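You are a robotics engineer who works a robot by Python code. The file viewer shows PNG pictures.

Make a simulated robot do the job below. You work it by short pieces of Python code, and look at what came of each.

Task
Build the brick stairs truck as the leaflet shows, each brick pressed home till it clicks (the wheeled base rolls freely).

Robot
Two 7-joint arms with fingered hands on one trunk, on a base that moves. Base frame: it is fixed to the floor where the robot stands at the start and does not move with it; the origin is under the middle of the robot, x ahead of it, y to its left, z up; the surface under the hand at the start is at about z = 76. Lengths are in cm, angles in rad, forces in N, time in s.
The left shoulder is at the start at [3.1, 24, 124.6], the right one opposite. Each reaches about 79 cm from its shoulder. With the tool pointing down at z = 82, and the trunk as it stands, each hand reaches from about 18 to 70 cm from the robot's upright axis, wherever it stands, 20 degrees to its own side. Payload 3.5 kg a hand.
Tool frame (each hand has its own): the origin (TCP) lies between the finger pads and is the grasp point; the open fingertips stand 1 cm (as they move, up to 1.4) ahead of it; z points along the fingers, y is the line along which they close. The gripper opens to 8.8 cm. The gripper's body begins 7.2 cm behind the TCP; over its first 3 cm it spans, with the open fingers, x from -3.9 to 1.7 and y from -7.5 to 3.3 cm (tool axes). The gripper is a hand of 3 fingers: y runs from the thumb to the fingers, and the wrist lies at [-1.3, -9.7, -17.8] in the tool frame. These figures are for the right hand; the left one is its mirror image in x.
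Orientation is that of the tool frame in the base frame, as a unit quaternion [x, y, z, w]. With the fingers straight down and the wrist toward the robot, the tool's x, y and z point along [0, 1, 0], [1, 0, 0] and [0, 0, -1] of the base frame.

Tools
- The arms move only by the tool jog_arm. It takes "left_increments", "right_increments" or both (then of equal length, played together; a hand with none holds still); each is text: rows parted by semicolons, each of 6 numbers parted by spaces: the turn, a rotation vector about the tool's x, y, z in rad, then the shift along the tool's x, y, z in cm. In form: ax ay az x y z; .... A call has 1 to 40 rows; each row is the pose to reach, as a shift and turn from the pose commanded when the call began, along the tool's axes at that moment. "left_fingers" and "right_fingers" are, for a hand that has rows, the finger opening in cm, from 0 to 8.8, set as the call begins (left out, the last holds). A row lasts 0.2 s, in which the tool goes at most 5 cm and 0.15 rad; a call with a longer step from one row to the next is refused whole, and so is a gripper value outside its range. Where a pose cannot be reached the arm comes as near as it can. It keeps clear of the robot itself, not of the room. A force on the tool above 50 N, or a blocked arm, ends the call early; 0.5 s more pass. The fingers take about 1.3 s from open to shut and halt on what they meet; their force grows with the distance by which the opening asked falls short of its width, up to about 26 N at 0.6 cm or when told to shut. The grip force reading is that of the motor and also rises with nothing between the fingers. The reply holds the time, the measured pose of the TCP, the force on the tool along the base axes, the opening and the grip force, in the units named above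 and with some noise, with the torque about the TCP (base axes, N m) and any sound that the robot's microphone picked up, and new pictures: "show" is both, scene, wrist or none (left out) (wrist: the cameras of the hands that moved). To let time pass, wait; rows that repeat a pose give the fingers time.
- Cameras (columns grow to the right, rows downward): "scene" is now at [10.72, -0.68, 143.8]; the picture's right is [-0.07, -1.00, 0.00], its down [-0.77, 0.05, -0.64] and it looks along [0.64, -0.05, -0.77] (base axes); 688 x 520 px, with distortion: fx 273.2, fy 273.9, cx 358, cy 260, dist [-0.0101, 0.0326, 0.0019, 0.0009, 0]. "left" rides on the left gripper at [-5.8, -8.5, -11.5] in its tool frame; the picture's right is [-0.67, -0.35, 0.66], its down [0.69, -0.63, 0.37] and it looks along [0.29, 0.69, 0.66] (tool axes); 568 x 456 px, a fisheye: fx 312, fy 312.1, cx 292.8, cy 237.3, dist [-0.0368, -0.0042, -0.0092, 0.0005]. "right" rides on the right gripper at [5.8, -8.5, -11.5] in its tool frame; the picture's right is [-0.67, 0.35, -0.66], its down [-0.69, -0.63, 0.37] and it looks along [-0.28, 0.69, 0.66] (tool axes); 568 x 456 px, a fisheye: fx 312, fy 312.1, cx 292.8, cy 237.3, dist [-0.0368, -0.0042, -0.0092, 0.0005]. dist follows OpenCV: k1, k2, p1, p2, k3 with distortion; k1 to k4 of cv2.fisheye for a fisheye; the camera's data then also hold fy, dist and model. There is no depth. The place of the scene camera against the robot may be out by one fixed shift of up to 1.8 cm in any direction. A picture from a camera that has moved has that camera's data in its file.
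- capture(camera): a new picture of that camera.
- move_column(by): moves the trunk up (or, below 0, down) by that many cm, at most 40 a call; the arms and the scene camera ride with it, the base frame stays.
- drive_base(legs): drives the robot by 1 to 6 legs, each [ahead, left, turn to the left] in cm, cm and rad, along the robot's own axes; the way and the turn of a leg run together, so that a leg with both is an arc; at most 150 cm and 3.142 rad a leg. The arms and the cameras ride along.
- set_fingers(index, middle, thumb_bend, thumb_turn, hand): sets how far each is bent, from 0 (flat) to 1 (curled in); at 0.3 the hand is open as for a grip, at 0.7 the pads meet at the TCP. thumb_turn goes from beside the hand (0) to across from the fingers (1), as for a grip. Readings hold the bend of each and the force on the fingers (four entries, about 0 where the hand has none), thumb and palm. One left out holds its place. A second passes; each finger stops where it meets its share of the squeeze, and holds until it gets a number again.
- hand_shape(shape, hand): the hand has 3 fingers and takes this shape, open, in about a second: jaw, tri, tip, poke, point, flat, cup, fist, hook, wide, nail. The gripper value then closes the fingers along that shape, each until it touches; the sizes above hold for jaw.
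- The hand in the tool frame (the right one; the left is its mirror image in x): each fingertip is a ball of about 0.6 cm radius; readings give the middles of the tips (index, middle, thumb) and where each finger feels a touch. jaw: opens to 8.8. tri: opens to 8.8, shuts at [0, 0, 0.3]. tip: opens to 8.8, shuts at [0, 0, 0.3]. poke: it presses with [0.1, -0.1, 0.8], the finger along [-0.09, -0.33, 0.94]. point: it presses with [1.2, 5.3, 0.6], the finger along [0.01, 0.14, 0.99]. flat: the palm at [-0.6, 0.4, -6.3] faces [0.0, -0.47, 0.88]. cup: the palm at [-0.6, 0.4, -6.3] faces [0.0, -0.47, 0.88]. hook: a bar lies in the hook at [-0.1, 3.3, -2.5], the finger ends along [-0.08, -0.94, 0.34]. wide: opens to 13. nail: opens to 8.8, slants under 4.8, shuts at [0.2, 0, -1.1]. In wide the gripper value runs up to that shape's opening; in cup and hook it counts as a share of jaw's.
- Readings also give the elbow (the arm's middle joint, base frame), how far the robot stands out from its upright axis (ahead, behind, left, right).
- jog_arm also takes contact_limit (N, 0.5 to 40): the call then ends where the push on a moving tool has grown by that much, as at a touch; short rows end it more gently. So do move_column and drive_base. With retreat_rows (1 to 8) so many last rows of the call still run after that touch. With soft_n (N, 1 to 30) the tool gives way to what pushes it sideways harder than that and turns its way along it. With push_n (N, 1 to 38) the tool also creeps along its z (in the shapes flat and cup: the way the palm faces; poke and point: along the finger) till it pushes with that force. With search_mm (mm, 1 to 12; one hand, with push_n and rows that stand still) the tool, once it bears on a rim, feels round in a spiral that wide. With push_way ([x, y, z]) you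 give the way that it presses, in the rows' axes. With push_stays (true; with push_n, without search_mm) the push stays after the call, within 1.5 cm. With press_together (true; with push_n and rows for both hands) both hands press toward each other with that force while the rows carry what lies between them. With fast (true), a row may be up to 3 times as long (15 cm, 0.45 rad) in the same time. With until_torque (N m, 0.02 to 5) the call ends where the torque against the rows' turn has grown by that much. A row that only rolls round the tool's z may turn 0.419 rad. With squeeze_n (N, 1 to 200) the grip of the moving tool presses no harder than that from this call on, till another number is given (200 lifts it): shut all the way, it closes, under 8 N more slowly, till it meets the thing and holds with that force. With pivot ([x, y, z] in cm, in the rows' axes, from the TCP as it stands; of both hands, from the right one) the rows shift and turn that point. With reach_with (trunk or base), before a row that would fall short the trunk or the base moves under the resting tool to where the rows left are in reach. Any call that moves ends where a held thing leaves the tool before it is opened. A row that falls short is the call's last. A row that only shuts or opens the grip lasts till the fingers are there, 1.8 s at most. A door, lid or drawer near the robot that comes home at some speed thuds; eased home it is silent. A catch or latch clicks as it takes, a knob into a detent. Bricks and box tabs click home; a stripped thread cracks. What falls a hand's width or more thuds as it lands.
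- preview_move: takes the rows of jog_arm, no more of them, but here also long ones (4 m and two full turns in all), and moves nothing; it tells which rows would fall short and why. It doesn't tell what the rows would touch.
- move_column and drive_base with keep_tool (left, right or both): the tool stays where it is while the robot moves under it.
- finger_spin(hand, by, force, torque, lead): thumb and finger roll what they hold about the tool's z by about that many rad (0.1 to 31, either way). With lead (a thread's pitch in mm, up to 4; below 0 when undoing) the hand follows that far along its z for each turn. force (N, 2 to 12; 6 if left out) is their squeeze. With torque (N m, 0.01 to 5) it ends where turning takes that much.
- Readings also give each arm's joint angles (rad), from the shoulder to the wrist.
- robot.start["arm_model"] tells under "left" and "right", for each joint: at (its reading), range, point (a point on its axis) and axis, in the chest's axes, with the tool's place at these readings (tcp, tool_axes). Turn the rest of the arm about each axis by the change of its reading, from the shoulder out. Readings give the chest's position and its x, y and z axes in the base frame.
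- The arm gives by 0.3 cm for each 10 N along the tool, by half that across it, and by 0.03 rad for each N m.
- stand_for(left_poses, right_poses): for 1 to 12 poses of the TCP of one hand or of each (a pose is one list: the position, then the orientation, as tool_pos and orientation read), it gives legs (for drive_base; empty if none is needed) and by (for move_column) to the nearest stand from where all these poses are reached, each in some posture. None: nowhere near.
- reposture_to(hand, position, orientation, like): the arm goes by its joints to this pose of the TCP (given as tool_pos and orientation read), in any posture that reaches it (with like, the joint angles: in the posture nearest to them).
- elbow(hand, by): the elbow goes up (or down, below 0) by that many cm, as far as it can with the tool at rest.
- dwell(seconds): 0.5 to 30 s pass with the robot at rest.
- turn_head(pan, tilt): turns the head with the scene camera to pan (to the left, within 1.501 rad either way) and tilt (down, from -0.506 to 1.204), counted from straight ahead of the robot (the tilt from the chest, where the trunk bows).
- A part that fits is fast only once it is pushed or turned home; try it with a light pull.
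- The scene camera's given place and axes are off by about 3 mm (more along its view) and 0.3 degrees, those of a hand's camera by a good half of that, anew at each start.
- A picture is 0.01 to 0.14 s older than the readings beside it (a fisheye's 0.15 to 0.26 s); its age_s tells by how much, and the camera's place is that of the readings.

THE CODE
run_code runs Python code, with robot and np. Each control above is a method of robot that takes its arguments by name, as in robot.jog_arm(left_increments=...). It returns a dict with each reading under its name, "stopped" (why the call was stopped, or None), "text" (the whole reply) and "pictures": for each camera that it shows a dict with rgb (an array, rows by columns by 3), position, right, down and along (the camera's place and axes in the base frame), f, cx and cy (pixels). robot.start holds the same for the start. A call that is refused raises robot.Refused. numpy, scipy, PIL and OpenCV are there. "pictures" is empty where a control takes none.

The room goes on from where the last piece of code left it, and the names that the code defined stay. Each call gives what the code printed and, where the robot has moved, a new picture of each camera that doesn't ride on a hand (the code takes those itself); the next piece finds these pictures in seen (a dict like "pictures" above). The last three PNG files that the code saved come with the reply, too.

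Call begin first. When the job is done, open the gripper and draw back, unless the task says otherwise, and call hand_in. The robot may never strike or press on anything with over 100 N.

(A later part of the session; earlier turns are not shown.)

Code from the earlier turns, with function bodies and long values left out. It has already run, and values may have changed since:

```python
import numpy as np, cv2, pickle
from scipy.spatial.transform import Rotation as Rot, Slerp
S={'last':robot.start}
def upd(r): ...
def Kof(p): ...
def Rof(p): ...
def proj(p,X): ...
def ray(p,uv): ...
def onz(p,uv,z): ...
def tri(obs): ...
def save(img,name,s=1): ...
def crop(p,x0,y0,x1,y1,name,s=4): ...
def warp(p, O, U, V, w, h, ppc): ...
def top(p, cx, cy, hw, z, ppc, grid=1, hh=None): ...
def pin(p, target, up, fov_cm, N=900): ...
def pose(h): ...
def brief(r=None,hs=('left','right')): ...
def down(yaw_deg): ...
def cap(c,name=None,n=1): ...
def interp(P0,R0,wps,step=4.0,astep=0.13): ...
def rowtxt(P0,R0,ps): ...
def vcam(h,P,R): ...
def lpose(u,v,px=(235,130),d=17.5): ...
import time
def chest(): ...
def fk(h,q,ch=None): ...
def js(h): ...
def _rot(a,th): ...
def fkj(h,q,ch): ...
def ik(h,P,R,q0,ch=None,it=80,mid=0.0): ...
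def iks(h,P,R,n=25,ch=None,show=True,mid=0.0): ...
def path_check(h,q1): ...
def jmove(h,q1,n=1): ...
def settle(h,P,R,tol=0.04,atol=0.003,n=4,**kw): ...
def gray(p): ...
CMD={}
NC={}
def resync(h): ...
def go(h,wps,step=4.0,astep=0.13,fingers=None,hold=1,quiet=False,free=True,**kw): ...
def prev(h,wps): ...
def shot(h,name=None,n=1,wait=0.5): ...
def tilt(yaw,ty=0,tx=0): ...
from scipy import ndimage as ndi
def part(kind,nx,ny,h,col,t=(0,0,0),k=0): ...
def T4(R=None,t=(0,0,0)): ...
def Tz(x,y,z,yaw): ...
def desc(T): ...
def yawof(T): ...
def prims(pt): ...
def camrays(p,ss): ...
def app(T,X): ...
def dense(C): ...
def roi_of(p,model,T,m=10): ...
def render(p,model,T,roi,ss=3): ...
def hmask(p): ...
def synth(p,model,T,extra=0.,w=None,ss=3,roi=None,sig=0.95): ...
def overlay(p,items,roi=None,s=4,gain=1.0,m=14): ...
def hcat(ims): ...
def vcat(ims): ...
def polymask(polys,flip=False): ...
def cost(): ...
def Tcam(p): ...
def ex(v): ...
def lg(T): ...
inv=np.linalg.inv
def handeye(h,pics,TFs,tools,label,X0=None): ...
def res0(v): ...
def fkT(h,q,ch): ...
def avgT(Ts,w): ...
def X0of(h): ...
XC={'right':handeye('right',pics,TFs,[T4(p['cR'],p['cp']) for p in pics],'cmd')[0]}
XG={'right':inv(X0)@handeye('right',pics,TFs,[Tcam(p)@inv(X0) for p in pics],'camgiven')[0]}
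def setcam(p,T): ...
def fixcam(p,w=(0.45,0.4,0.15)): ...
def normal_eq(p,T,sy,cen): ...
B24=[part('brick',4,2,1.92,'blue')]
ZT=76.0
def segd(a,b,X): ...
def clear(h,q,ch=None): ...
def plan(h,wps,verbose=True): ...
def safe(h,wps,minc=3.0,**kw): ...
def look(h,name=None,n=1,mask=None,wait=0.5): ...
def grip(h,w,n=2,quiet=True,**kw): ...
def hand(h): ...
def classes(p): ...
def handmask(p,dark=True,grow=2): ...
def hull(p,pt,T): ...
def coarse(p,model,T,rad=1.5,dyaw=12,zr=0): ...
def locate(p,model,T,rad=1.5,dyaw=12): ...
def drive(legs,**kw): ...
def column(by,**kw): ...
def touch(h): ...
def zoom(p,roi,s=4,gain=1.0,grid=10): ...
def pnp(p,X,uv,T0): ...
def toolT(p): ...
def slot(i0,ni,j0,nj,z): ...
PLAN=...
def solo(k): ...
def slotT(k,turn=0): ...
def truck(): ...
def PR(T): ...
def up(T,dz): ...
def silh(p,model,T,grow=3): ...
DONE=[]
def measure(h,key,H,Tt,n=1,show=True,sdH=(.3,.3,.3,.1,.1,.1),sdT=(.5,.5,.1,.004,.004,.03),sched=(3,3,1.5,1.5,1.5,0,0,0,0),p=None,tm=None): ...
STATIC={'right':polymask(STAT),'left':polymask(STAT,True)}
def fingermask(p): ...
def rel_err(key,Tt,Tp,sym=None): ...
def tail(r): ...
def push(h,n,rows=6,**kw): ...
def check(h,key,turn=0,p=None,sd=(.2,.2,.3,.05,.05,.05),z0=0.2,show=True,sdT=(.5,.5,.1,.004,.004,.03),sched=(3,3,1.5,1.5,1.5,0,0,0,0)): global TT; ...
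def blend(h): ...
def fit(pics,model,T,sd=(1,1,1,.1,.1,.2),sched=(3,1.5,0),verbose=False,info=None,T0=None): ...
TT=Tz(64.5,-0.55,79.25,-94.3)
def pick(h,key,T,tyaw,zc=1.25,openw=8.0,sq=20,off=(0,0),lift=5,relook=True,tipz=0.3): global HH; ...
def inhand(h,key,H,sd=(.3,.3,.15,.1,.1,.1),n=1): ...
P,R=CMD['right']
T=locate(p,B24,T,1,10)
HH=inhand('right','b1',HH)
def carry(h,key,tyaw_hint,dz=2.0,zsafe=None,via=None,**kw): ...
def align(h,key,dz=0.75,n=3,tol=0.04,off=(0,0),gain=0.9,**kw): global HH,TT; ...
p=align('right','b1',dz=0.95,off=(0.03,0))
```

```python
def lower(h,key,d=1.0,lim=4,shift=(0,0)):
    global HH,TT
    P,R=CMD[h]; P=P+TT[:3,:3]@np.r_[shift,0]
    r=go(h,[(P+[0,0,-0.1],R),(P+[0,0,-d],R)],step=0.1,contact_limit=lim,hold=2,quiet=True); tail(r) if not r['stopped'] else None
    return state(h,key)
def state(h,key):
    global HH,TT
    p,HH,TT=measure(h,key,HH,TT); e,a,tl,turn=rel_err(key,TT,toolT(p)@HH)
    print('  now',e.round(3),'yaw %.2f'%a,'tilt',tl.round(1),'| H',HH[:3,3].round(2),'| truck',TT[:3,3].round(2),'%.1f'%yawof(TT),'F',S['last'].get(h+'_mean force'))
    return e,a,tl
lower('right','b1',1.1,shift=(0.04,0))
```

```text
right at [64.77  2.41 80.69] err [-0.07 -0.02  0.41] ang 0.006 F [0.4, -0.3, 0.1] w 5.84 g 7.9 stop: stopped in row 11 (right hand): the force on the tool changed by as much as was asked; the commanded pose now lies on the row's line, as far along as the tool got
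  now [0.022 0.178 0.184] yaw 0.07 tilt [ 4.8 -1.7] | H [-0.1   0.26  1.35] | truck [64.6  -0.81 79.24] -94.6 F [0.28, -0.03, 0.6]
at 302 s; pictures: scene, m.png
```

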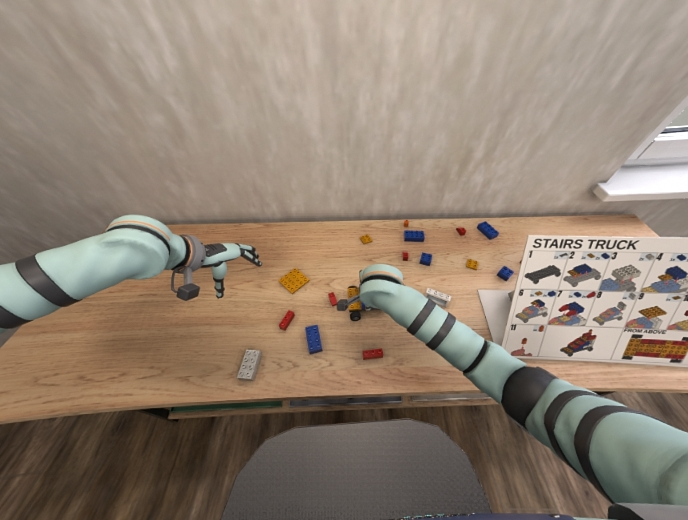

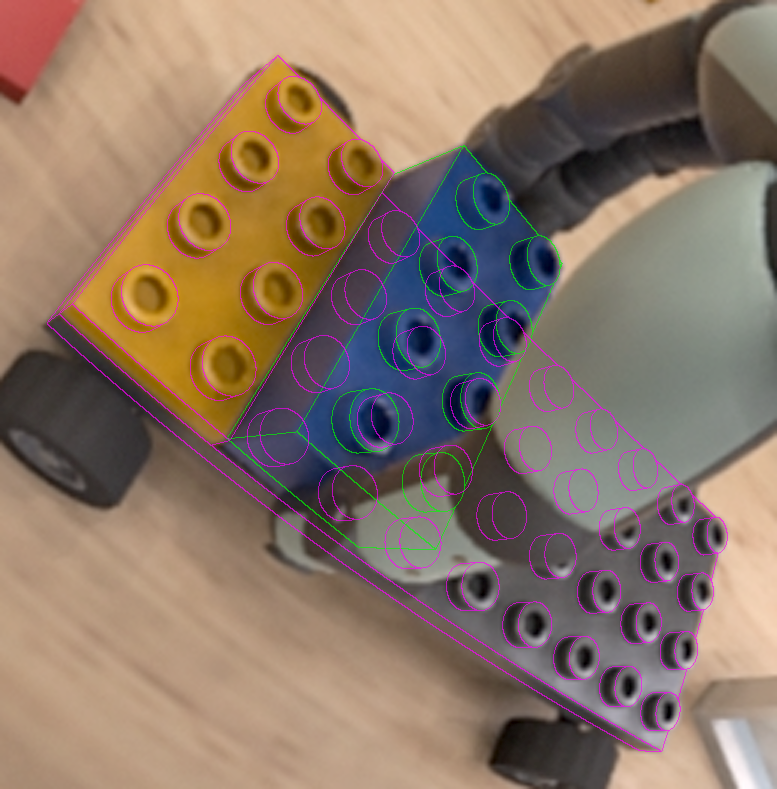

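```python
push('right',6,6); state('right','b1')
def release(h,w,back=(0,-2.0,3.5)):
    P,R=CMD[h]
    grip(h,w,3)
    go(h,[(P+[0,0,2.2],R),(P+back,R)],step=1.0,hold=2,quiet=True); resync(h) if NC[h]<3 else None
release('right',7.8)
p,Tp=check('right','b1',z0=0.3)
```

```text
push 6 moved [ 0.11  0.18 -0.02] F [0.5, -0.5, 6.3] M [0.04, -0.05, -0.01] w 5.84
   >>  []
  now [-0.016  0.104  0.25 ] yaw 0.07 tilt [ 5.1 -1.5] | H [-0.06  0.19  1.2 ] | truck [64.63 -0.7  79.27] -94.5 F [0.55, -0.42, 6.33]
  check b1 err [-0.123 -0.198  0.49 ] yaw -0.82 tilt [4.  0.2] | truck xyz [64.643 -0.693 79.286] yaw -94.57 up(-0.3,0.1)deg
at 308 s; pictures: scene, m.png
```

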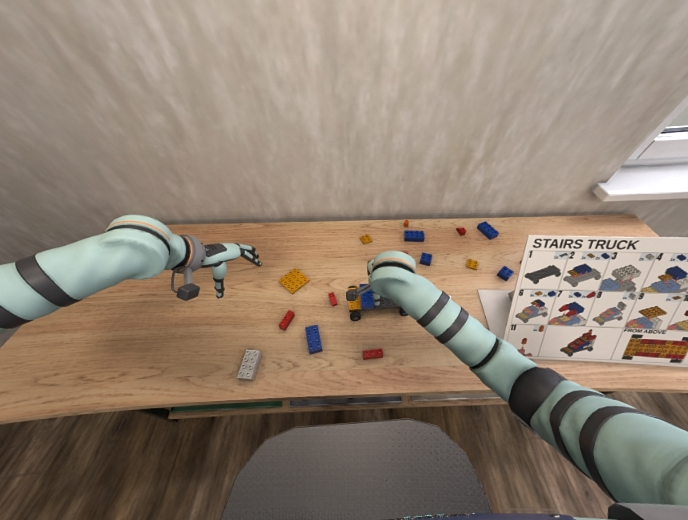

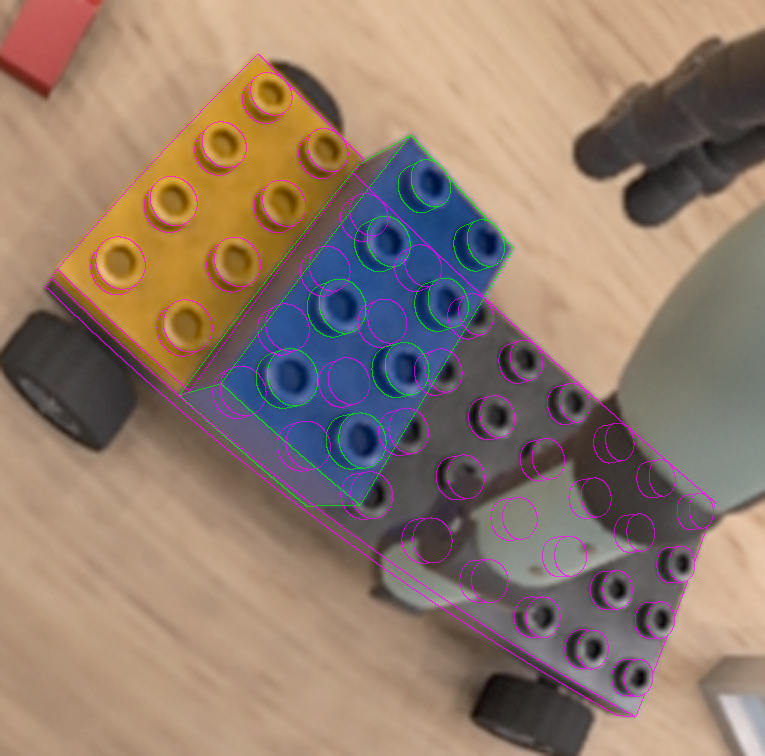

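```python
upd(robot.hand_shape(shape='fist',hand='left'))
W=[([71,22,90],down(-70)),([71,16,84],down(-75))]
plan('left',W); safe('left',W,step=3,hold=2); js('left')
pl=look('left'); 
Tl=fit(dict(pl,mask=STATIC['left']&~silh(pl,solo('b1'),Tp,8)),truck(),TT,sd=(.5,.5,.5,.01,.01,.02),sched=(4,3,1.5,0)); print(desc(Tl))
save(pl,'a',2); save(overlay(pl,[(solo('b1'),Tl@inv(TT)@Tp),(truck(),Tl)],s=5,gain=1.4),'b')
```

```text
plan clear(leaf,table,wall) [41.3 20.3 24.6] end q [ 0.89  0.61 -0.98  1.29  1.65 -0.99 -0.33] e 0.00 marg 0.65
left at [70.78 16.03 84.03] err [-0.22  0.03  0.03] ang 0.006 F [0.1, -0.7, 0.3] w 8.06 g 0.0 stop: None
left q [0.878, 0.625, -0.965, 1.319, 1.639, -1.0, -0.319] elbow [49.23, 45.61, 107.59]
xyz [64.238 -0.515 79.472] yaw -94.41 up(-0.1,0.1)deg
at 313 s; pictures: scene, a.png, b.png
```

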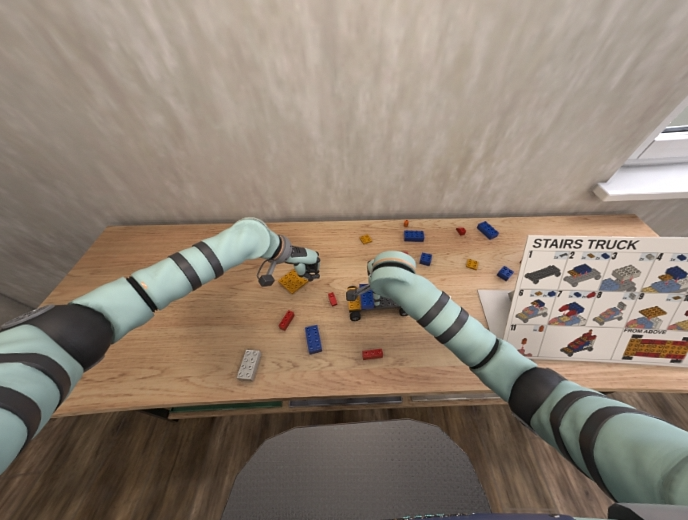

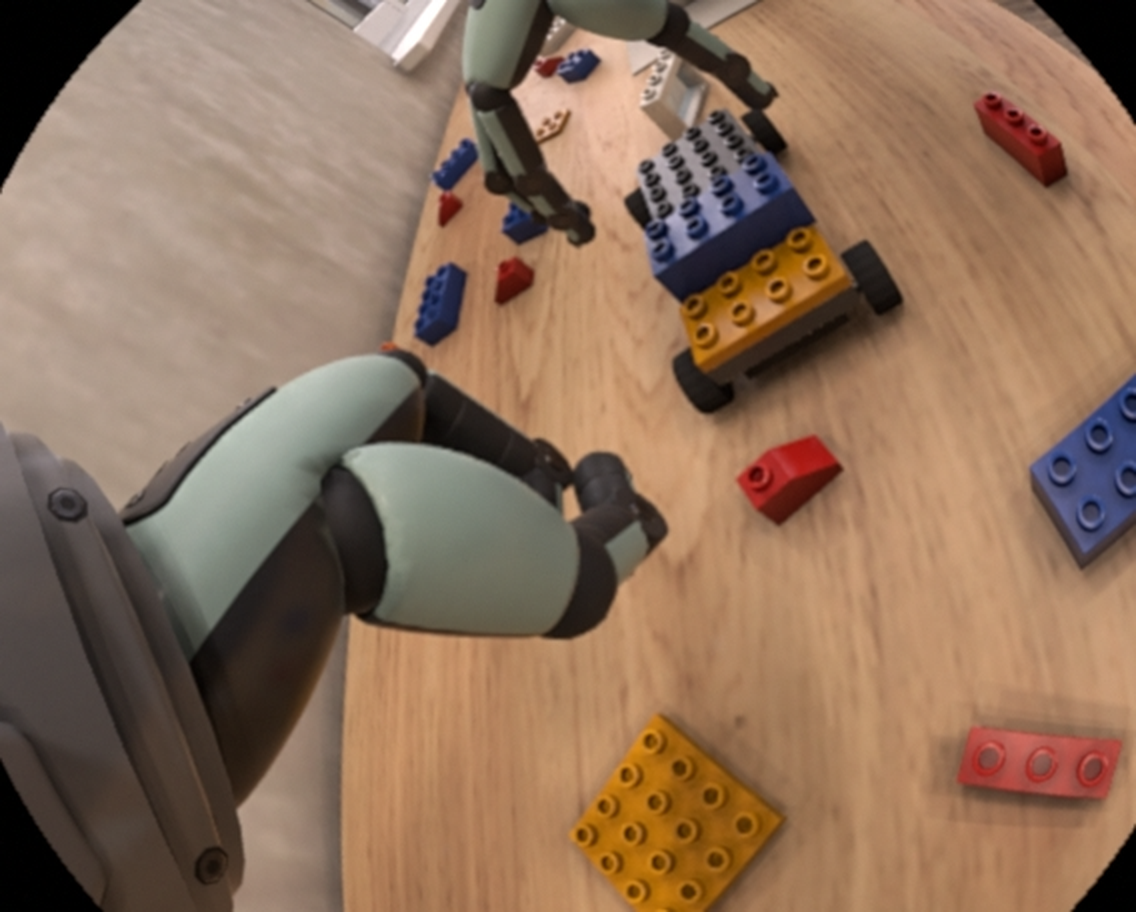

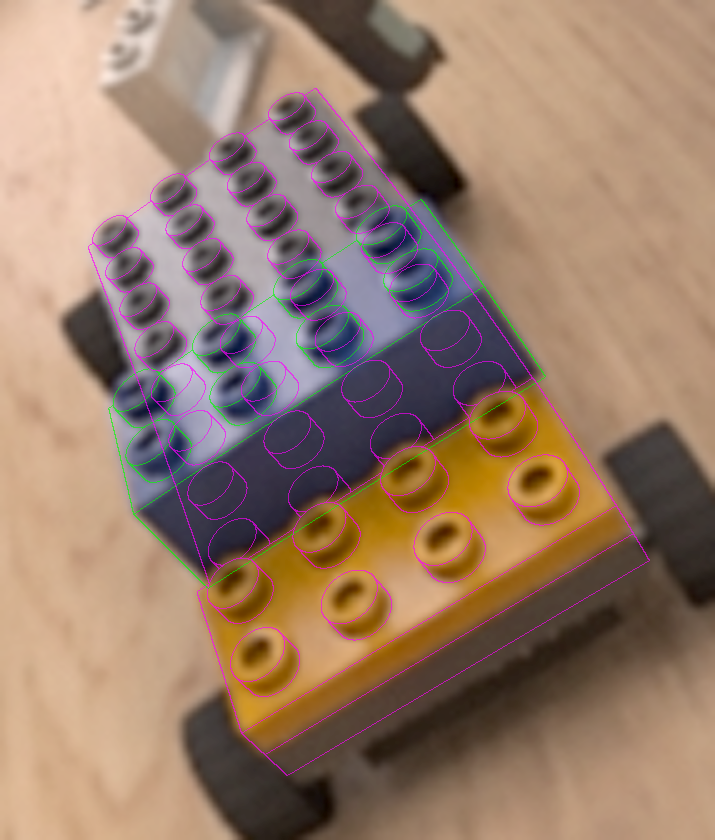

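```python
lib11 = r'''
BASE=[part('brick',10,4,1.28,'dark',(0,0,-1.28))]
OTHER={'left':'right','right':'left'}
def fingermask(p,h=None,Tt=None,tips=None,rad=0.85):
    own=h is None; h=h or p['cam']; Tt=toolT(p) if own else Tt; tips=p['tips'] if own else tips
    sg=1 if h=='right' else -1; m=np.ones(p['rgb'].shape[:2],np.uint8)
    kn=[np.array([.6*sg,5.0,-6.5]),np.array([-1.2*sg,5.0,-6.5]),np.array([0,-3.6,-5.0])]
    for t,k in zip(tips,kn):
        pts=[t+(k-t)*s for s in np.linspace(0,1,14)]
        if t[2]<-0.6 and t[2]>-2: pts+=[t+np.array([0,np.sign(t[1]),-.5])*s for s in np.linspace(0,1.7,6)]+[t+np.array([0,np.sign(t[1])*1.7,-.85-s]) for s in np.linspace(0,3,6)]
        for X in pts:
            Xw=app(Tt,X); uv=proj(p,Xw)[0]; rr=312*rad/np.linalg.norm(Xw-p['position'])
            if np.abs(uv).max()<2000: cv2.circle(m,(int(uv[0]),int(uv[1])),int(rr),0,-1)
    return m>0
def depthmap(p,model,T):
    H,W=p['rgb'].shape[:2]; Z=np.full((H,W),1e9,np.float32); roi=roi_of(p,model,T,4)
    if roi[2]>roi[0] and roi[3]>roi[1]: Z[roi[1]:roi[3],roi[0]:roi[2]]=render(p,model,T,roi,1)[1]
    return Z
def tealmask(p): return ~ndi.binary_dilation(ndi.binary_opening(classes(p)['teal'],iterations=2),iterations=3)
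XC.setdefault('left',X0of('left')); XG.setdefault('left',np.eye(4))
LOFF={'left':np.eye(4),'right':np.eye(4)}   # correction of the watching camera into the working hand's frame
def stereo(h,key,Tp,Tt,n=1,sdP=(.3,.3,.3,.1,.1,.1),held=True,show=True,pics=None,sdT=(.5,.5,.15,.005,.005,.03),watch=True):
    o=OTHER[h]
    if pics is None:
        p=look(h,None,n); q=look(o,None,n,wait=0) if watch else None
    else: p,q=pics
    Tl=toolT(p)
    if held: Tp=Tl@Tp
    mo=solo(key) if key else None
    def tmask(pp,Tt,Tp):
        m=tealmask(pp)&STATIC[pp['cam']]&fingermask(pp)
        if pp['cam']!=h: m&=fingermask(pp,h,Tl,p['tips'])
        if key: m&=~ndi.binary_dilation(depthmap(pp,mo,Tp)<np.minimum(depthmap(pp,truck(),Tt),1e8),iterations=4)
        return m
    def pmask(pp,Tt,Tp):
        zp=depthmap(pp,mo,Tp); zt=depthmap(pp,truck(),Tt); zp2=ndi.minimum_filter(zp,9)
        m=handmask(pp)&STATIC[pp['cam']]&~ndi.binary_dilation((zt<zp2-0.3)&(zp2<1e8),iterations=1)
        return m
    Tt1=fit(dict(p,mask=tmask(p,Tt,Tp)),truck(),Tt,sd=sdT,sched=(3,1.5,0))
    if not held and key: Tp=Tt1@inv(Tt)@Tp
    V=[p]
    if q is not None:
        q=setcam(q,LOFF[o]@Tcam(q))
        Tq=fit(dict(q,mask=tmask(q,Tt1,Tp)),truck(),Tt1,sd=(.2,.2,.2,.006,.006,.01),sched=(3,1.5,0))
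        D=Tt1@inv(Tq); q=setcam(q,D@Tcam(q)); LOFF[o]=D@LOFF[o]; V.append(q)
        S['regd']=(Tq[:3,3]-Tt1[:3,3]).round(2)
    items=[(truck(),Tt1)]
    if key:
        Tp=fit([dict(v,mask=pmask(v,Tt1,Tp)) for v in V],mo,Tp,sd=sdP,sched=(3,1.5,0)); items=[(mo,Tp)]+items
    if show:
        ims=[]
        for v,s in zip(V,(3,5)):
            if key:
                c=proj(v,app(Tp,[0,0,1]))[0].astype(int); w=400//s*2//2+10; roi=(max(0,c[0]-w),max(0,c[1]-w+20),min(568,c[0]+w),min(456,c[1]+w-10))
            else: roi=None
            ims.append(overlay2(v,items,roi,s))
        save(hcat(ims),'m')
    S['V']=V
    return Tl,Tp,Tt1
def overlay2(p,items,roi,s,gain=1.4):
    if roi is None: roi=roi_of(p,*items[-1],12)
    x0,y0,x1,y1=roi
    im=cv2.resize(np.ascontiguousarray(p['rgb'][y0:y1,x0:x1]),None,fx=s,fy=s,interpolation=cv2.INTER_CUBIC); im=(255*(im/255.)**(1/gain)).astype(np.uint8)
    rs=[render(p,mo,T,roi,s)[:2] for mo,T in items]; zmin=np.min([ndi.minimum_filter(z,3) for l,z in rs],0)
    for (L,Z),col in zip(rs,[(0,255,0),(255,0,255)][-len(rs):]):
        L=np.where((L>=0)&((L%16==10)|(L%16==11)),L//16*16+8,L)
        e=np.zeros(L.shape,bool); e[1:]|=L[1:]!=L[:-1]; e[:,1:]|=L[:,1:]!=L[:,:-1]; e&=ndi.minimum_filter(Z,3)<=zmin+0.01
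        im[e]=(im[e]*0.4+np.array(col)*0.6).astype(np.uint8)
    return im
def state(h,key,**kw):
    global HH,TT
    Tl,Tp,TT=stereo(h,key,HH,TT,**kw); HH=inv(Tl)@Tp; e,a,tl,turn=rel_err(key,TT,Tp)
    print('  now',e.round(3),'yaw %.2f'%a,'tilt',tl.round(1),'| H',HH[:3,3].round(2),'| truck',TT[:3,3].round(2),'%.1f'%yawof(TT),'reg',S.get('regd'),'F',S['last'].get(h+'_mean force'))
    return e,a,tl,turn,Tl
def check(h,key,z0=0.3,T0=None,**kw):
    global TT
    Tl,Tp,TT=stereo(h,key,up(TT@slotT(key),z0) if T0 is None else T0,TT,held=False,**kw); e,a,tl,turn=rel_err(key,TT,Tp)
    print('  check',key,e.round(3),'yaw %.2f'%a,'tilt',tl.round(1),'| truck',desc(TT),'reg',S.get('regd'))
    return Tp
def align(h,key,dz=0.75,n=3,tol=0.045,off=(0,0),gain=0.85,**kw):
    for i in range(n+1):
        e,a,tl,turn,Tl=state(h,key,**kw)
        if PLAN[key]['kind']=='round': turn+=a; a=0
        if i==n or (np.abs(e[:2]-off).max()<tol and abs(a)<0.7 and abs(e[2]-dz)<0.2 and np.abs(tl).max()<1.5): break
        goal=TT@T4(None,[off[0],off[1],dz])@slotT(key,turn)
        D=inv(Tl)@goal@inv(HH)
        if np.linalg.norm(D[:3,3])<0.25: D=ex(lg(D)*gain)
        go(h,PR(T4(CMD[h][1],CMD[h][0])@D),step=0.6,astep=0.06,hold=2,quiet=True)
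    return e
'''
open('lib11.py','w').write(lib11); exec(lib11)
LOFF['left']=TT@inv(Tl)
t0=time.time(); Tp=check('right','b1',T0=Tp); print(time.time()-t0)
```

```text
check b1 [-0.137 -0.225  0.529] yaw -0.87 tilt [4.2 0.3] | truck xyz [64.65  -0.675 79.271] yaw -94.59 up(-0.4,0.1)deg reg [ 0.12 -0.02 -0.1 ]
8.996393203735352
at 313 s; pictures: scene, m.png
```

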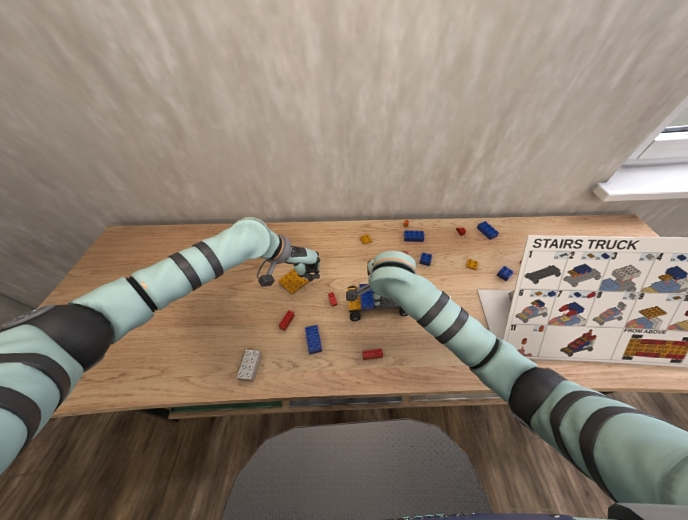

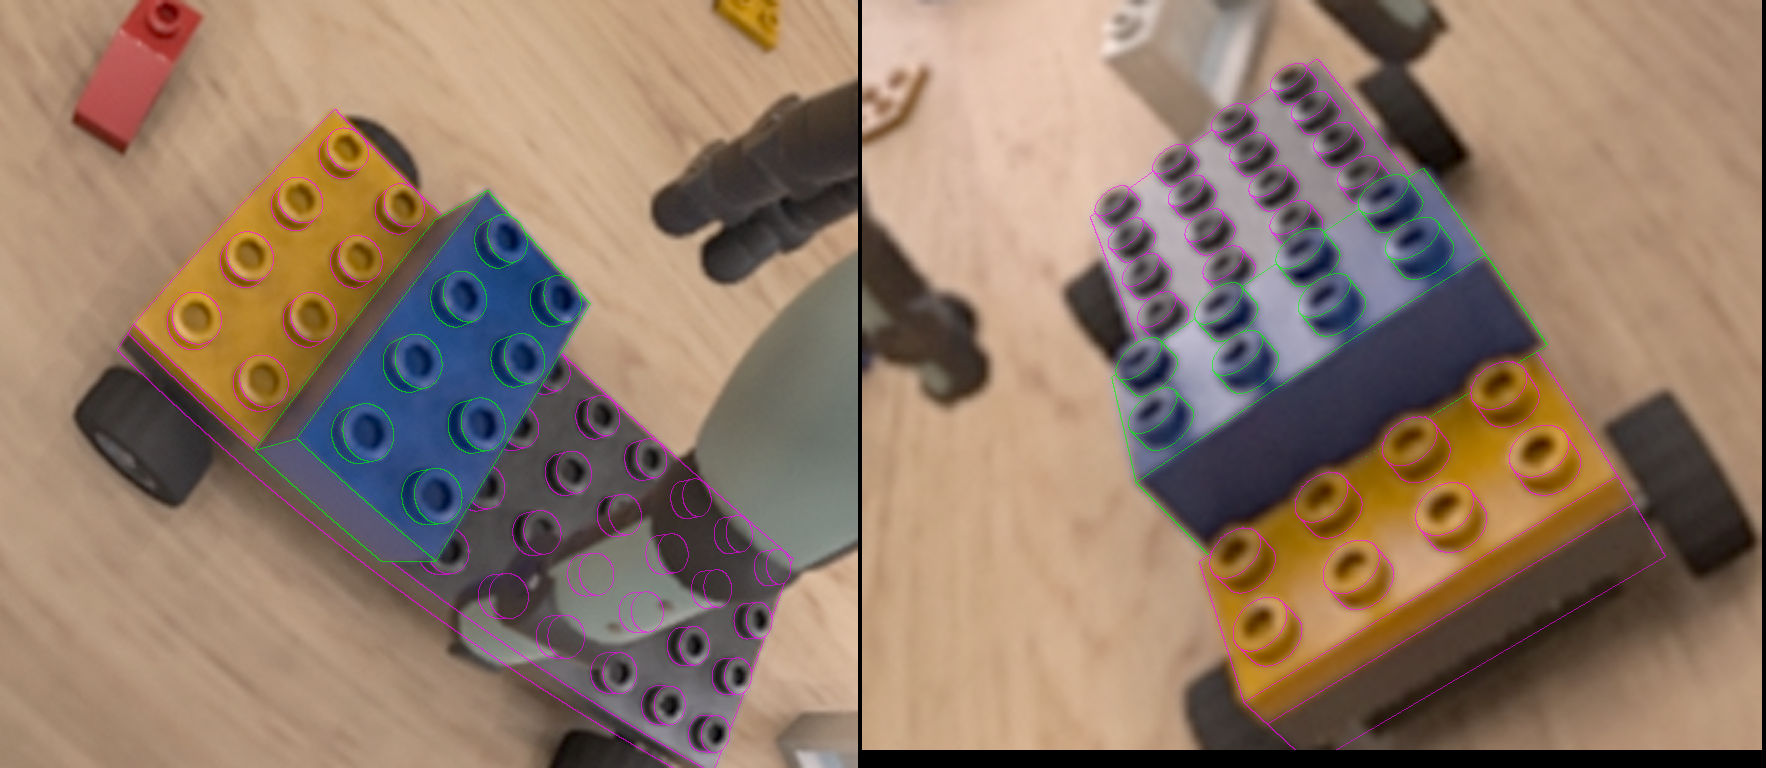

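```python
def regrip(h,key,Tp,hz=1.25,openw=7.8,sq=8,lift=0.6,dyaw=0,off=(0,0)):
    global HH
    P0,R0=CMD[h]; y0=np.degrees(np.arctan2(*R0.as_matrix()[[1,0],1]))
    yw=yawof(Tp)+dyaw; yw=y0+(yw-y0+45)%90-45; R=down(yw)
    c=app(Tp,[0,0,0.95])+[0,0,hz-0.95]-R.apply([off[0],off[1],0])+(P0-toolT(S['V'][0])[:3,3])
    go(h,([c[0],c[1],P0[2]],R),step=1.5,fingers=openw,hold=2,quiet=True)
    r=go(h,(c,R),step=0.4,contact_limit=4,hold=2)
    if r['stopped']: raise RuntimeError('touch')
    grip(h,0,3,squeeze_n=sq); hand(h); touch(h)
    HH=inv(T4(R,c))@Tp
    if lift: go(h,(c+[0,0,lift],R),step=0.3,hold=2,quiet=True)
regrip('right','b1',Tp)
align('right','b1',dz=0.85,off=(0.08,0))
```

```text
right at [64.74  2.55 80.99] err [ 0.02 -0.02 -0.08] ang 0.007 F [0.7, -0.8, -0.1] w 7.67 g 0.0 stop: None
right jaw w 5.77 g 8.5 tips [[0.51, 3.52, 0.3], [-0.89, 3.58, 0.29], [0.0, -3.57, 0.25]] bend [0.44, 0.43, 0.44, 0.99] ff [5.2, 2.9, 0.1, 0.0, 8.0, 0.0] F [-1.0, 0.7, 0.6]
   touch [[0.56, 3.13, 0.3], [-0.87, 3.21, 0.26], [-0.01, -3.21, 0.24]] pos [64.74  2.54 81.  ]
  now [-0.187 -0.29   1.252] yaw -0.48 tilt [ 6.1 -0.2] | H [ 0.05 -0.06  1.27] | truck [64.7  -0.79 79.2 ] -94.6 reg [-0.06  0.09  0.05] F [0.12, -0.08, -0.23]
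  now [0.106 0.022 0.856] yaw -0.03 tilt [0.3 0.1] | H [ 0.05 -0.03  1.3 ] | truck [64.63 -0.74 79.18] -94.6 reg [ 0.08 -0.03  0.02] F [0.06, -0.01, -0.16]
at 321 s; pictures: scene, m.png
```

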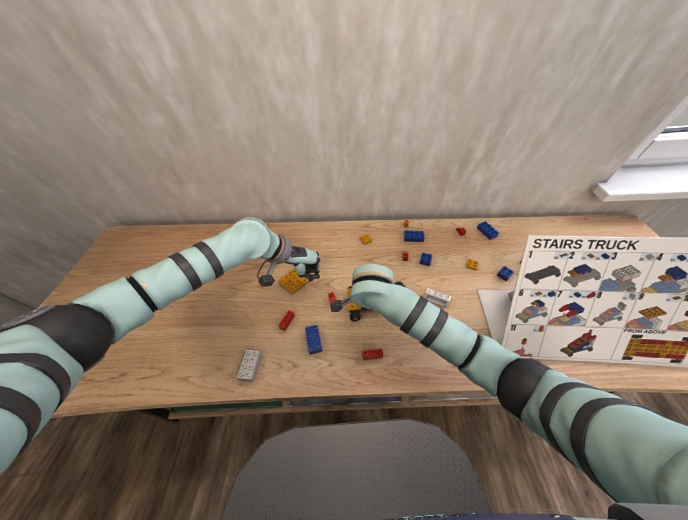

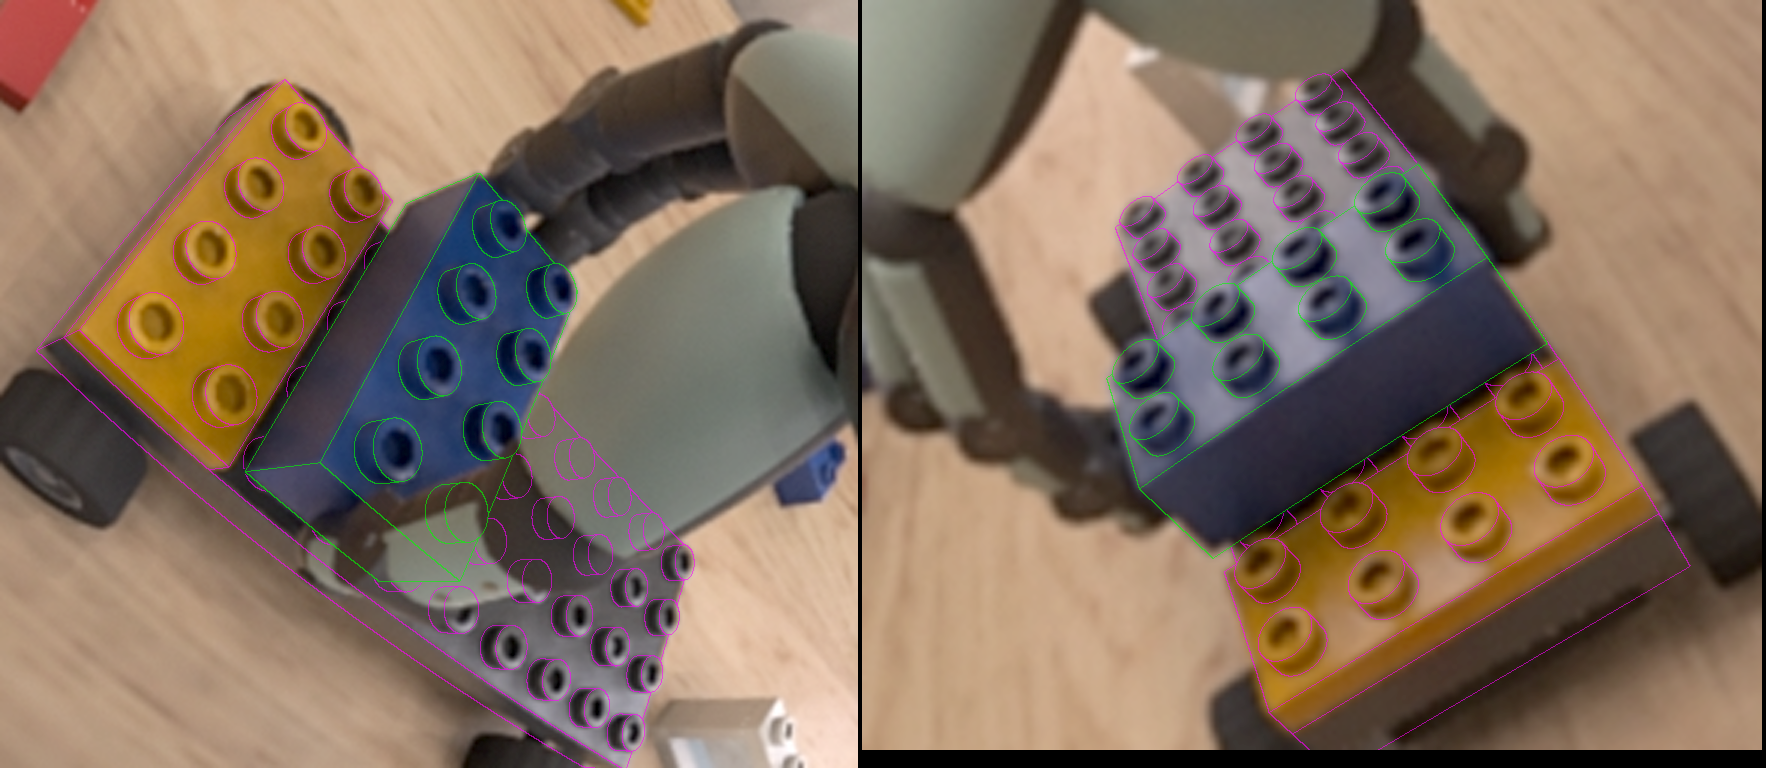

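```python
def lower(h,key,e,zmid=0.55,lim=4,zend=-0.1):
    P,R=CMD[h]; M=TT[:3,:3]
    W=[(P+[0,0,min(-0.02,zmid-e[2])],R)]; W.append((W[0][0]-M@np.r_[e[:2],0],R)); W.append((W[1][0]+[0,0,zend-zmid],R))
    r=go(h,W,step=0.1,contact_limit=lim,hold=2,quiet=True); tail(r) if not r['stopped'] else None
    return state(h,key)
e=np.array([0.106,0.022,0.856])
e,*_=lower('right','b1',e)
```

```text
right at [64.99  2.55 80.72] err [0.02 0.07 0.39] ang 0.002 F [0.0, 0.0, 0.9] w 5.77 g 7.9 stop: stopped in row 12 (right hand): the force on the tool changed by as much as was asked; the commanded pose now lies on the row's line, as far along as the tool got
  now [0.008 0.014 0.328] yaw 0.22 tilt [0.1 0.2] | H [ 0.02 -0.04  1.27] | truck [64.64 -0.71 79.17] -94.5 reg [-0.03 -0.01  0.03] F [0.32, -0.21, 1.56]
at 324 s; pictures: scene, m.png
```

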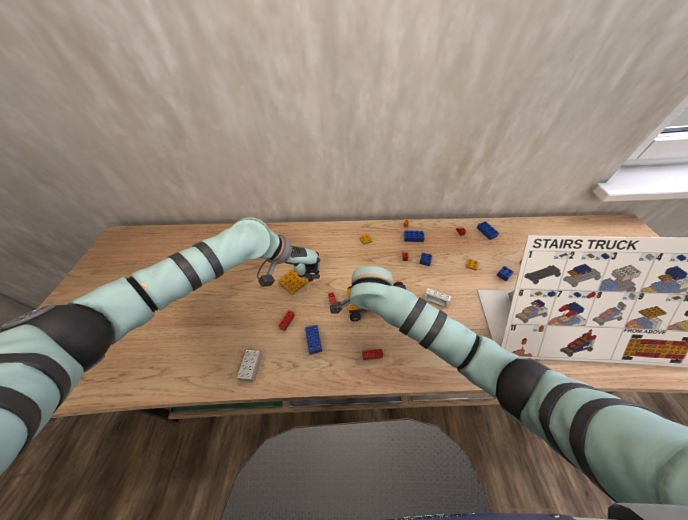

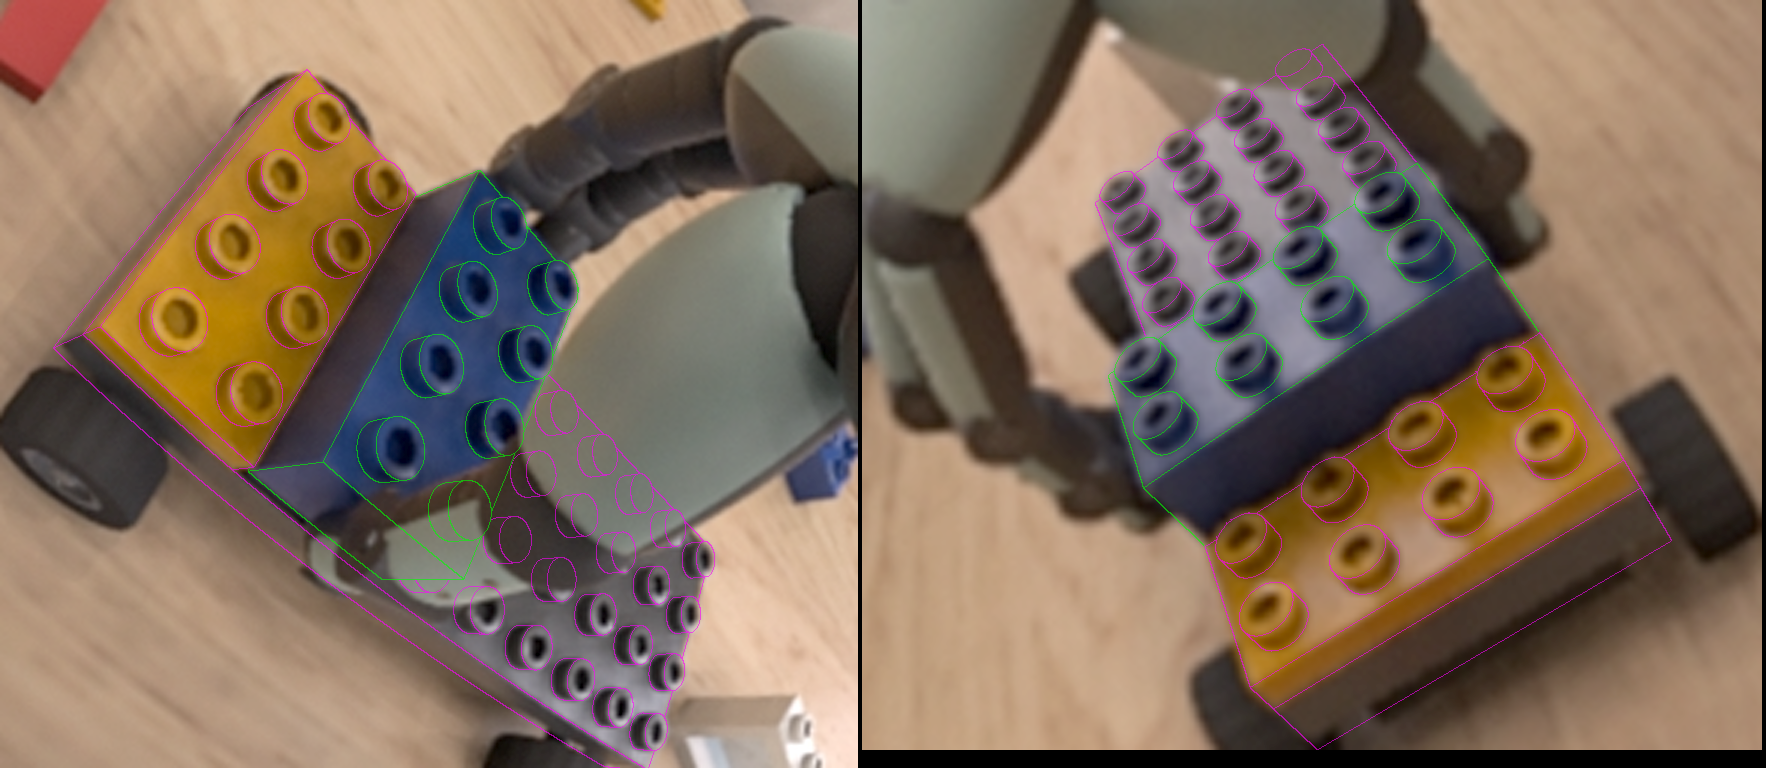

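```python
r=push('right',10,3,squeeze_n=16)
r=push('right',28,10,squeeze_n=20); hand('right'); touch('right')
state('right','b1')
```

```text
push 10 moved [-0.14 -0.03 -0.08] F [-0.5, 0.3, 9.2] M [0.02, 0.07, -0.05] w 5.77
   >>  []
  push 28 moved [ 0.08 -0.11 -1.81] F [-3.0, -0.5, 20.3] M [0.02, -0.06, -0.03] w 5.38
   >> heard: click [('heard', 'click')]
right jaw w 5.38 g 20.3 tips [[0.54, 3.3, 0.33], [-0.88, 3.43, 0.3], [-0.1, -3.44, 0.11]] bend [0.46, 0.45, 0.46, 1.0] ff [11.3, 6.0, 0.0, 0.1, 19.9, 0.1] F [-3.0, -0.5, 20.3]
   touch [[0.45, 3.1, 0.28], [-0.86, 3.11, 0.29], [-0.16, -3.18, 0.17]] pos [64.93  2.4  78.83]
  now [-0.164  0.633 -1.574] yaw 3.37 tilt [ 9.5 -7.6] | H [0.17 0.53 1.24] | truck [64.63 -0.86 79.17] -94.5 reg [0.11 0.02 0.03] F [-3.19, 0.32, 20.7]
at 328 s; pictures: scene, m.png
```

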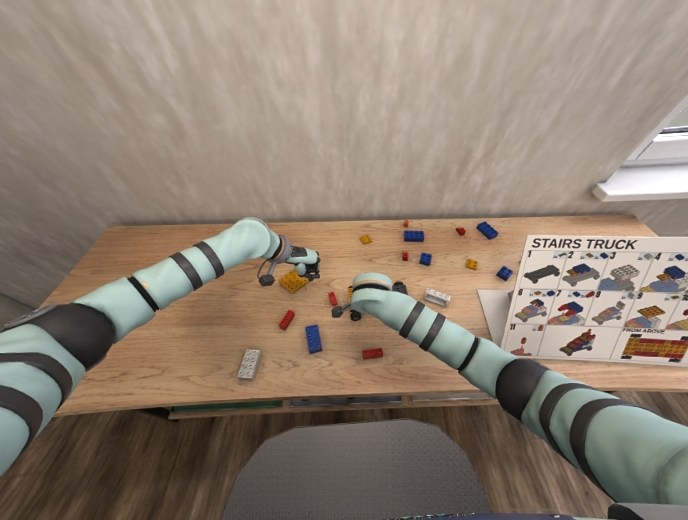

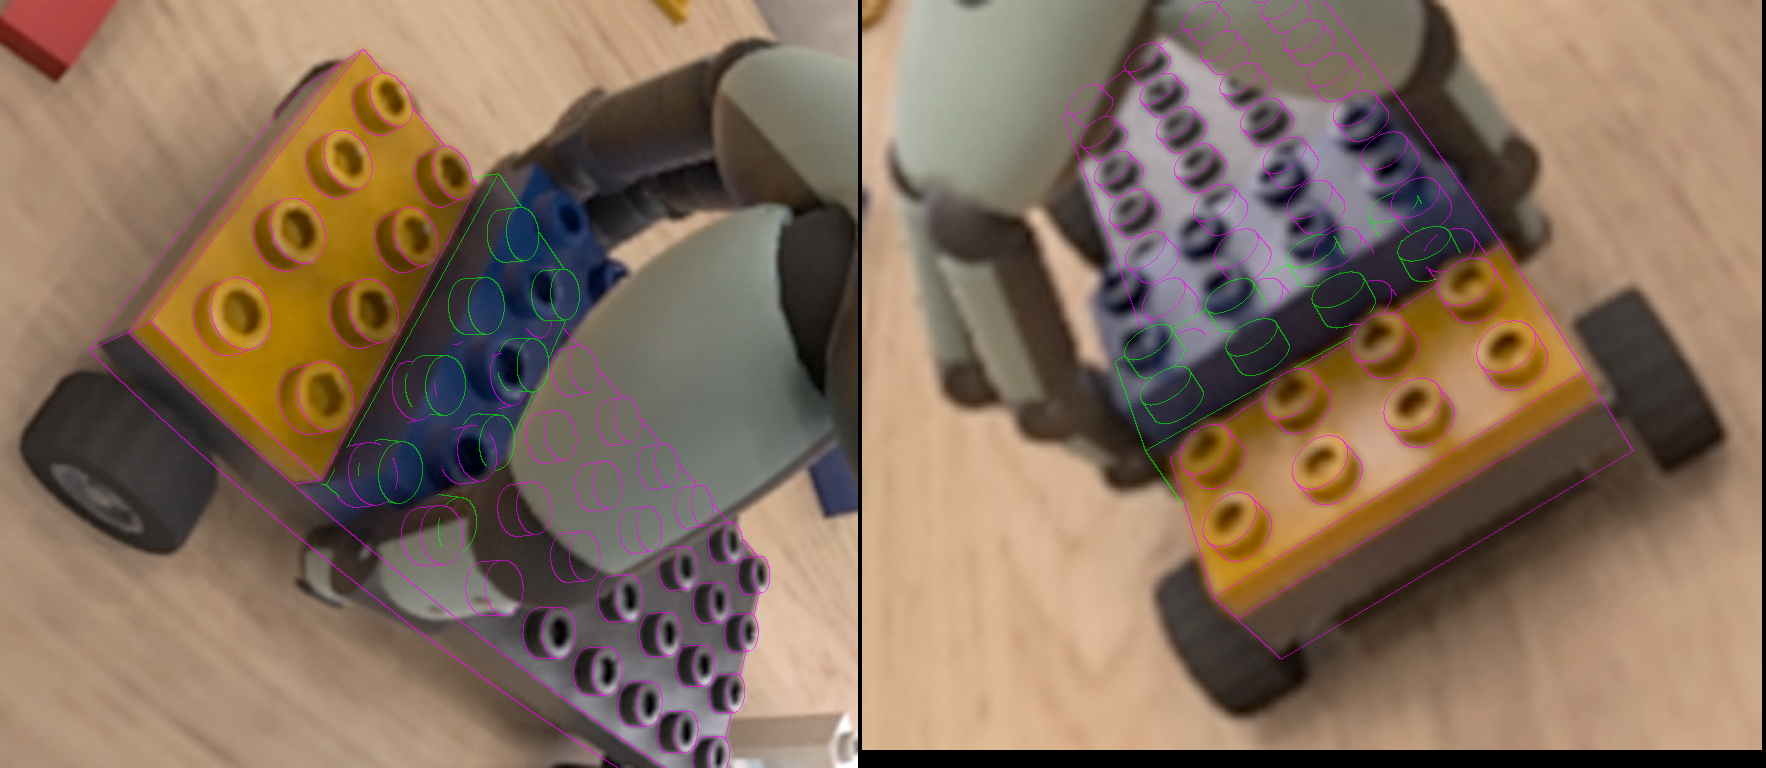

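```python
def unload(h):
    F=S['last'][h+'_ft_force'][2]
    if F>3:
        P,R=CMD[h]; upd(robot.jog_arm(**{h+'_increments':'0 0 0 0 0 %.2f;0 0 0 0 0 %.2f'%(-0.028*F,-0.028*F)}))
    resync(h)
def release(h,w,rise=3.0,back=(0,-1.5,0.5)):
    unload(h); grip(h,w,3); resync(h); P,R=CMD[h]
    r=go(h,[(P+[0,0,rise],R),(P+[0,0,rise]+back,R)],step=1.0,hold=2,quiet=True,contact_limit=5)
    if r['stopped']: raise RuntimeError('touch on leaving')
    blend(h)
release('right',8.0,rise=4.5)
Tp=check('right','b1',z0=0.05)
```

```text
check b1 [ 0.024  0.014 -0.021] yaw 0.13 tilt [-0.4  0. ] | truck xyz [64.612 -0.873 79.281] yaw -94.06 up(-0.2,0.1)deg reg [-0.16  0.05 -0.09]
at 335 s; pictures: scene, m.png
```

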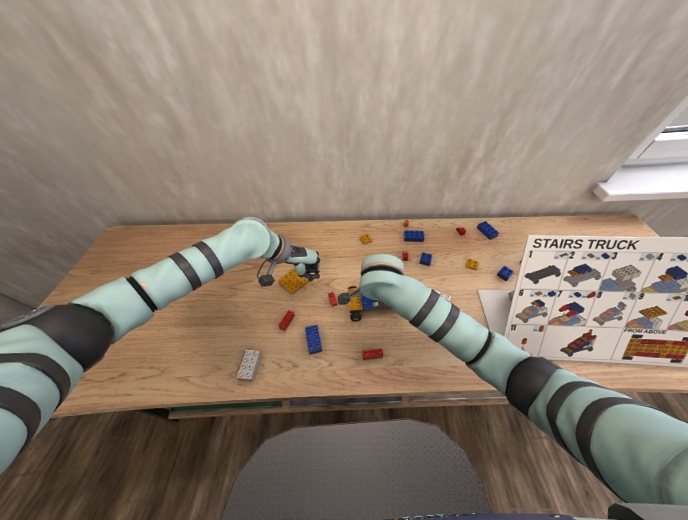

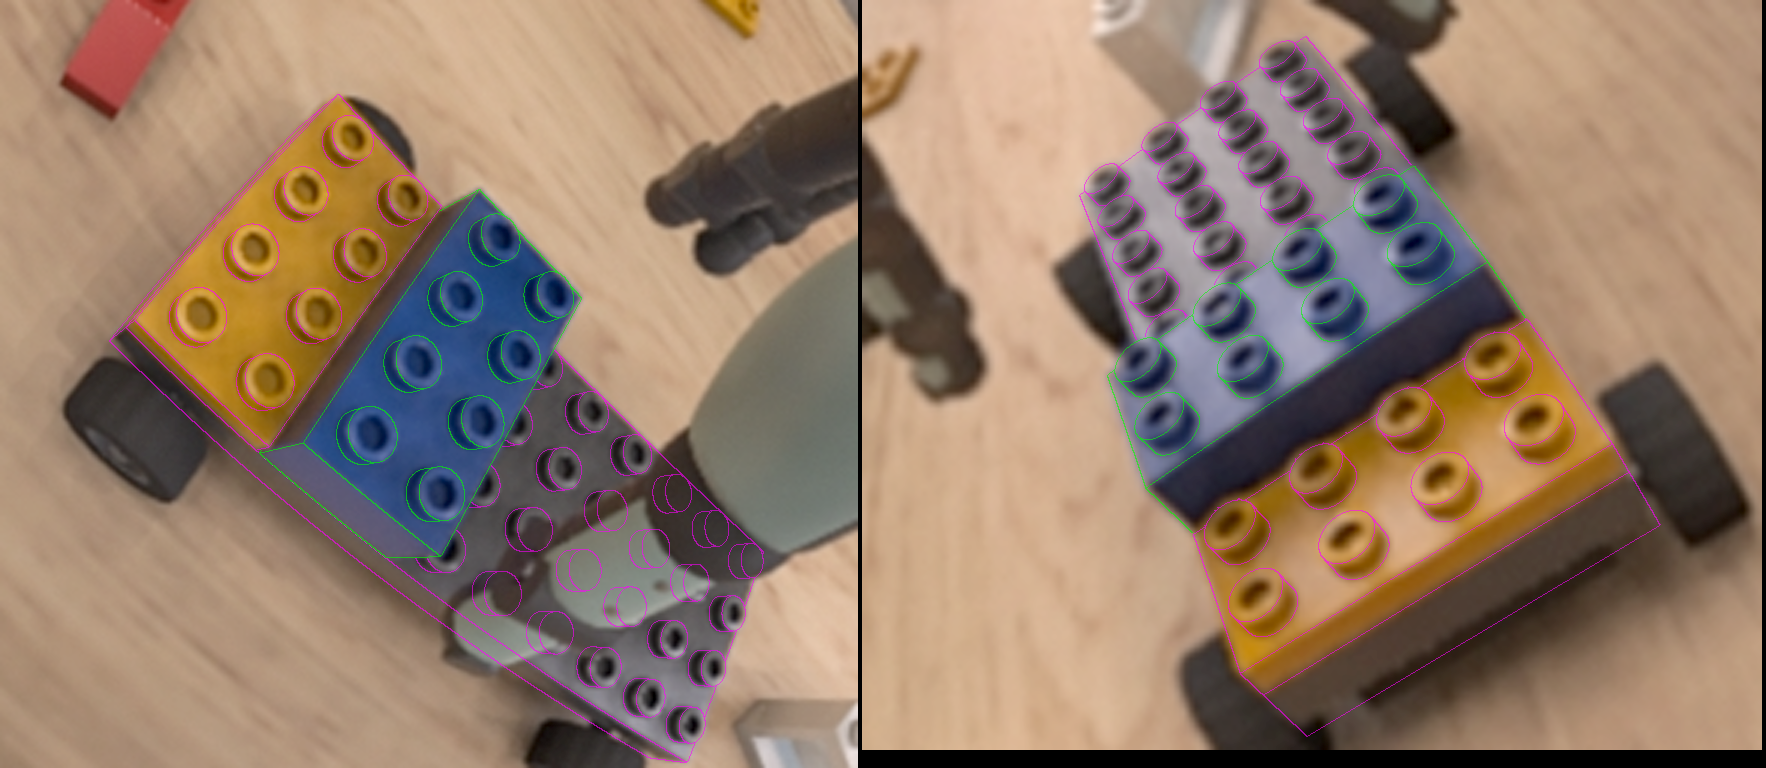

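```python
DONE.append('b1')
WATCH=(np.array([71,16,84.]),down(-75)); PARK=(np.array([70,40,92.]),down(-60))
def park(): safe('left',[(CMD['left'][0]+[0,3,4],None),PARK],step=4,quiet=True)
def watch(dy=0,dz=0,dx=0): safe('left',[(WATCH[0]+[dx,dy+3,dz+4],WATCH[1]),(WATCH[0]+[dx,dy,dz],WATCH[1])],step=3,hold=2,quiet=True)
def find(h,key,x,y,yaw,tyaw=None,rad=2.0,dyaw=15,z=83,via=None,off=-1.0):
    R=down(yaw if tyaw is None else tyaw); P0,R0=CMD[h]; sg=1 if h=='right' else -1
    P=np.array([x,y,z])+R.apply([off*sg,0,0]); zs=max(P0[2],z+4,ztop()+4)
    safe(h,[([P0[0],P0[1],zs],R0)]+(via or [])+[([P[0],P[1],zs],R),(P,R)],step=4,hold=2); js(h)
    p=look(h); T=locate(p,solo(key),Tz(x,y,ZT,yaw),rad,dyaw); print('  found',desc(T))
    save(overlay(p,[(solo(key),T)],s=4,m=40),'f'); return T
def ztop(): return 79.25+max([0]+[PLAN[k]['t'][2]+PLAN[k]['h'] for k in DONE])+0.42
park()
T=find('right','b2',57.5,17,3)
```

```text
right at [57.57 15.84 82.81] err [ 0.02 -0.16 -0.19] ang 0.006 F [0.0, 0.1, 0.1] w 8.06 g 0.1 stop: None
right q [0.571, 0.075, -1.025, 1.642, 0.466, -1.77, 1.592] elbow [34.68, -11.02, 96.95]
  found xyz [57.118 17.166 76.006] yaw 4.15 up(-0.0,-0.0)deg
at 340 s; pictures: scene, f.png
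```

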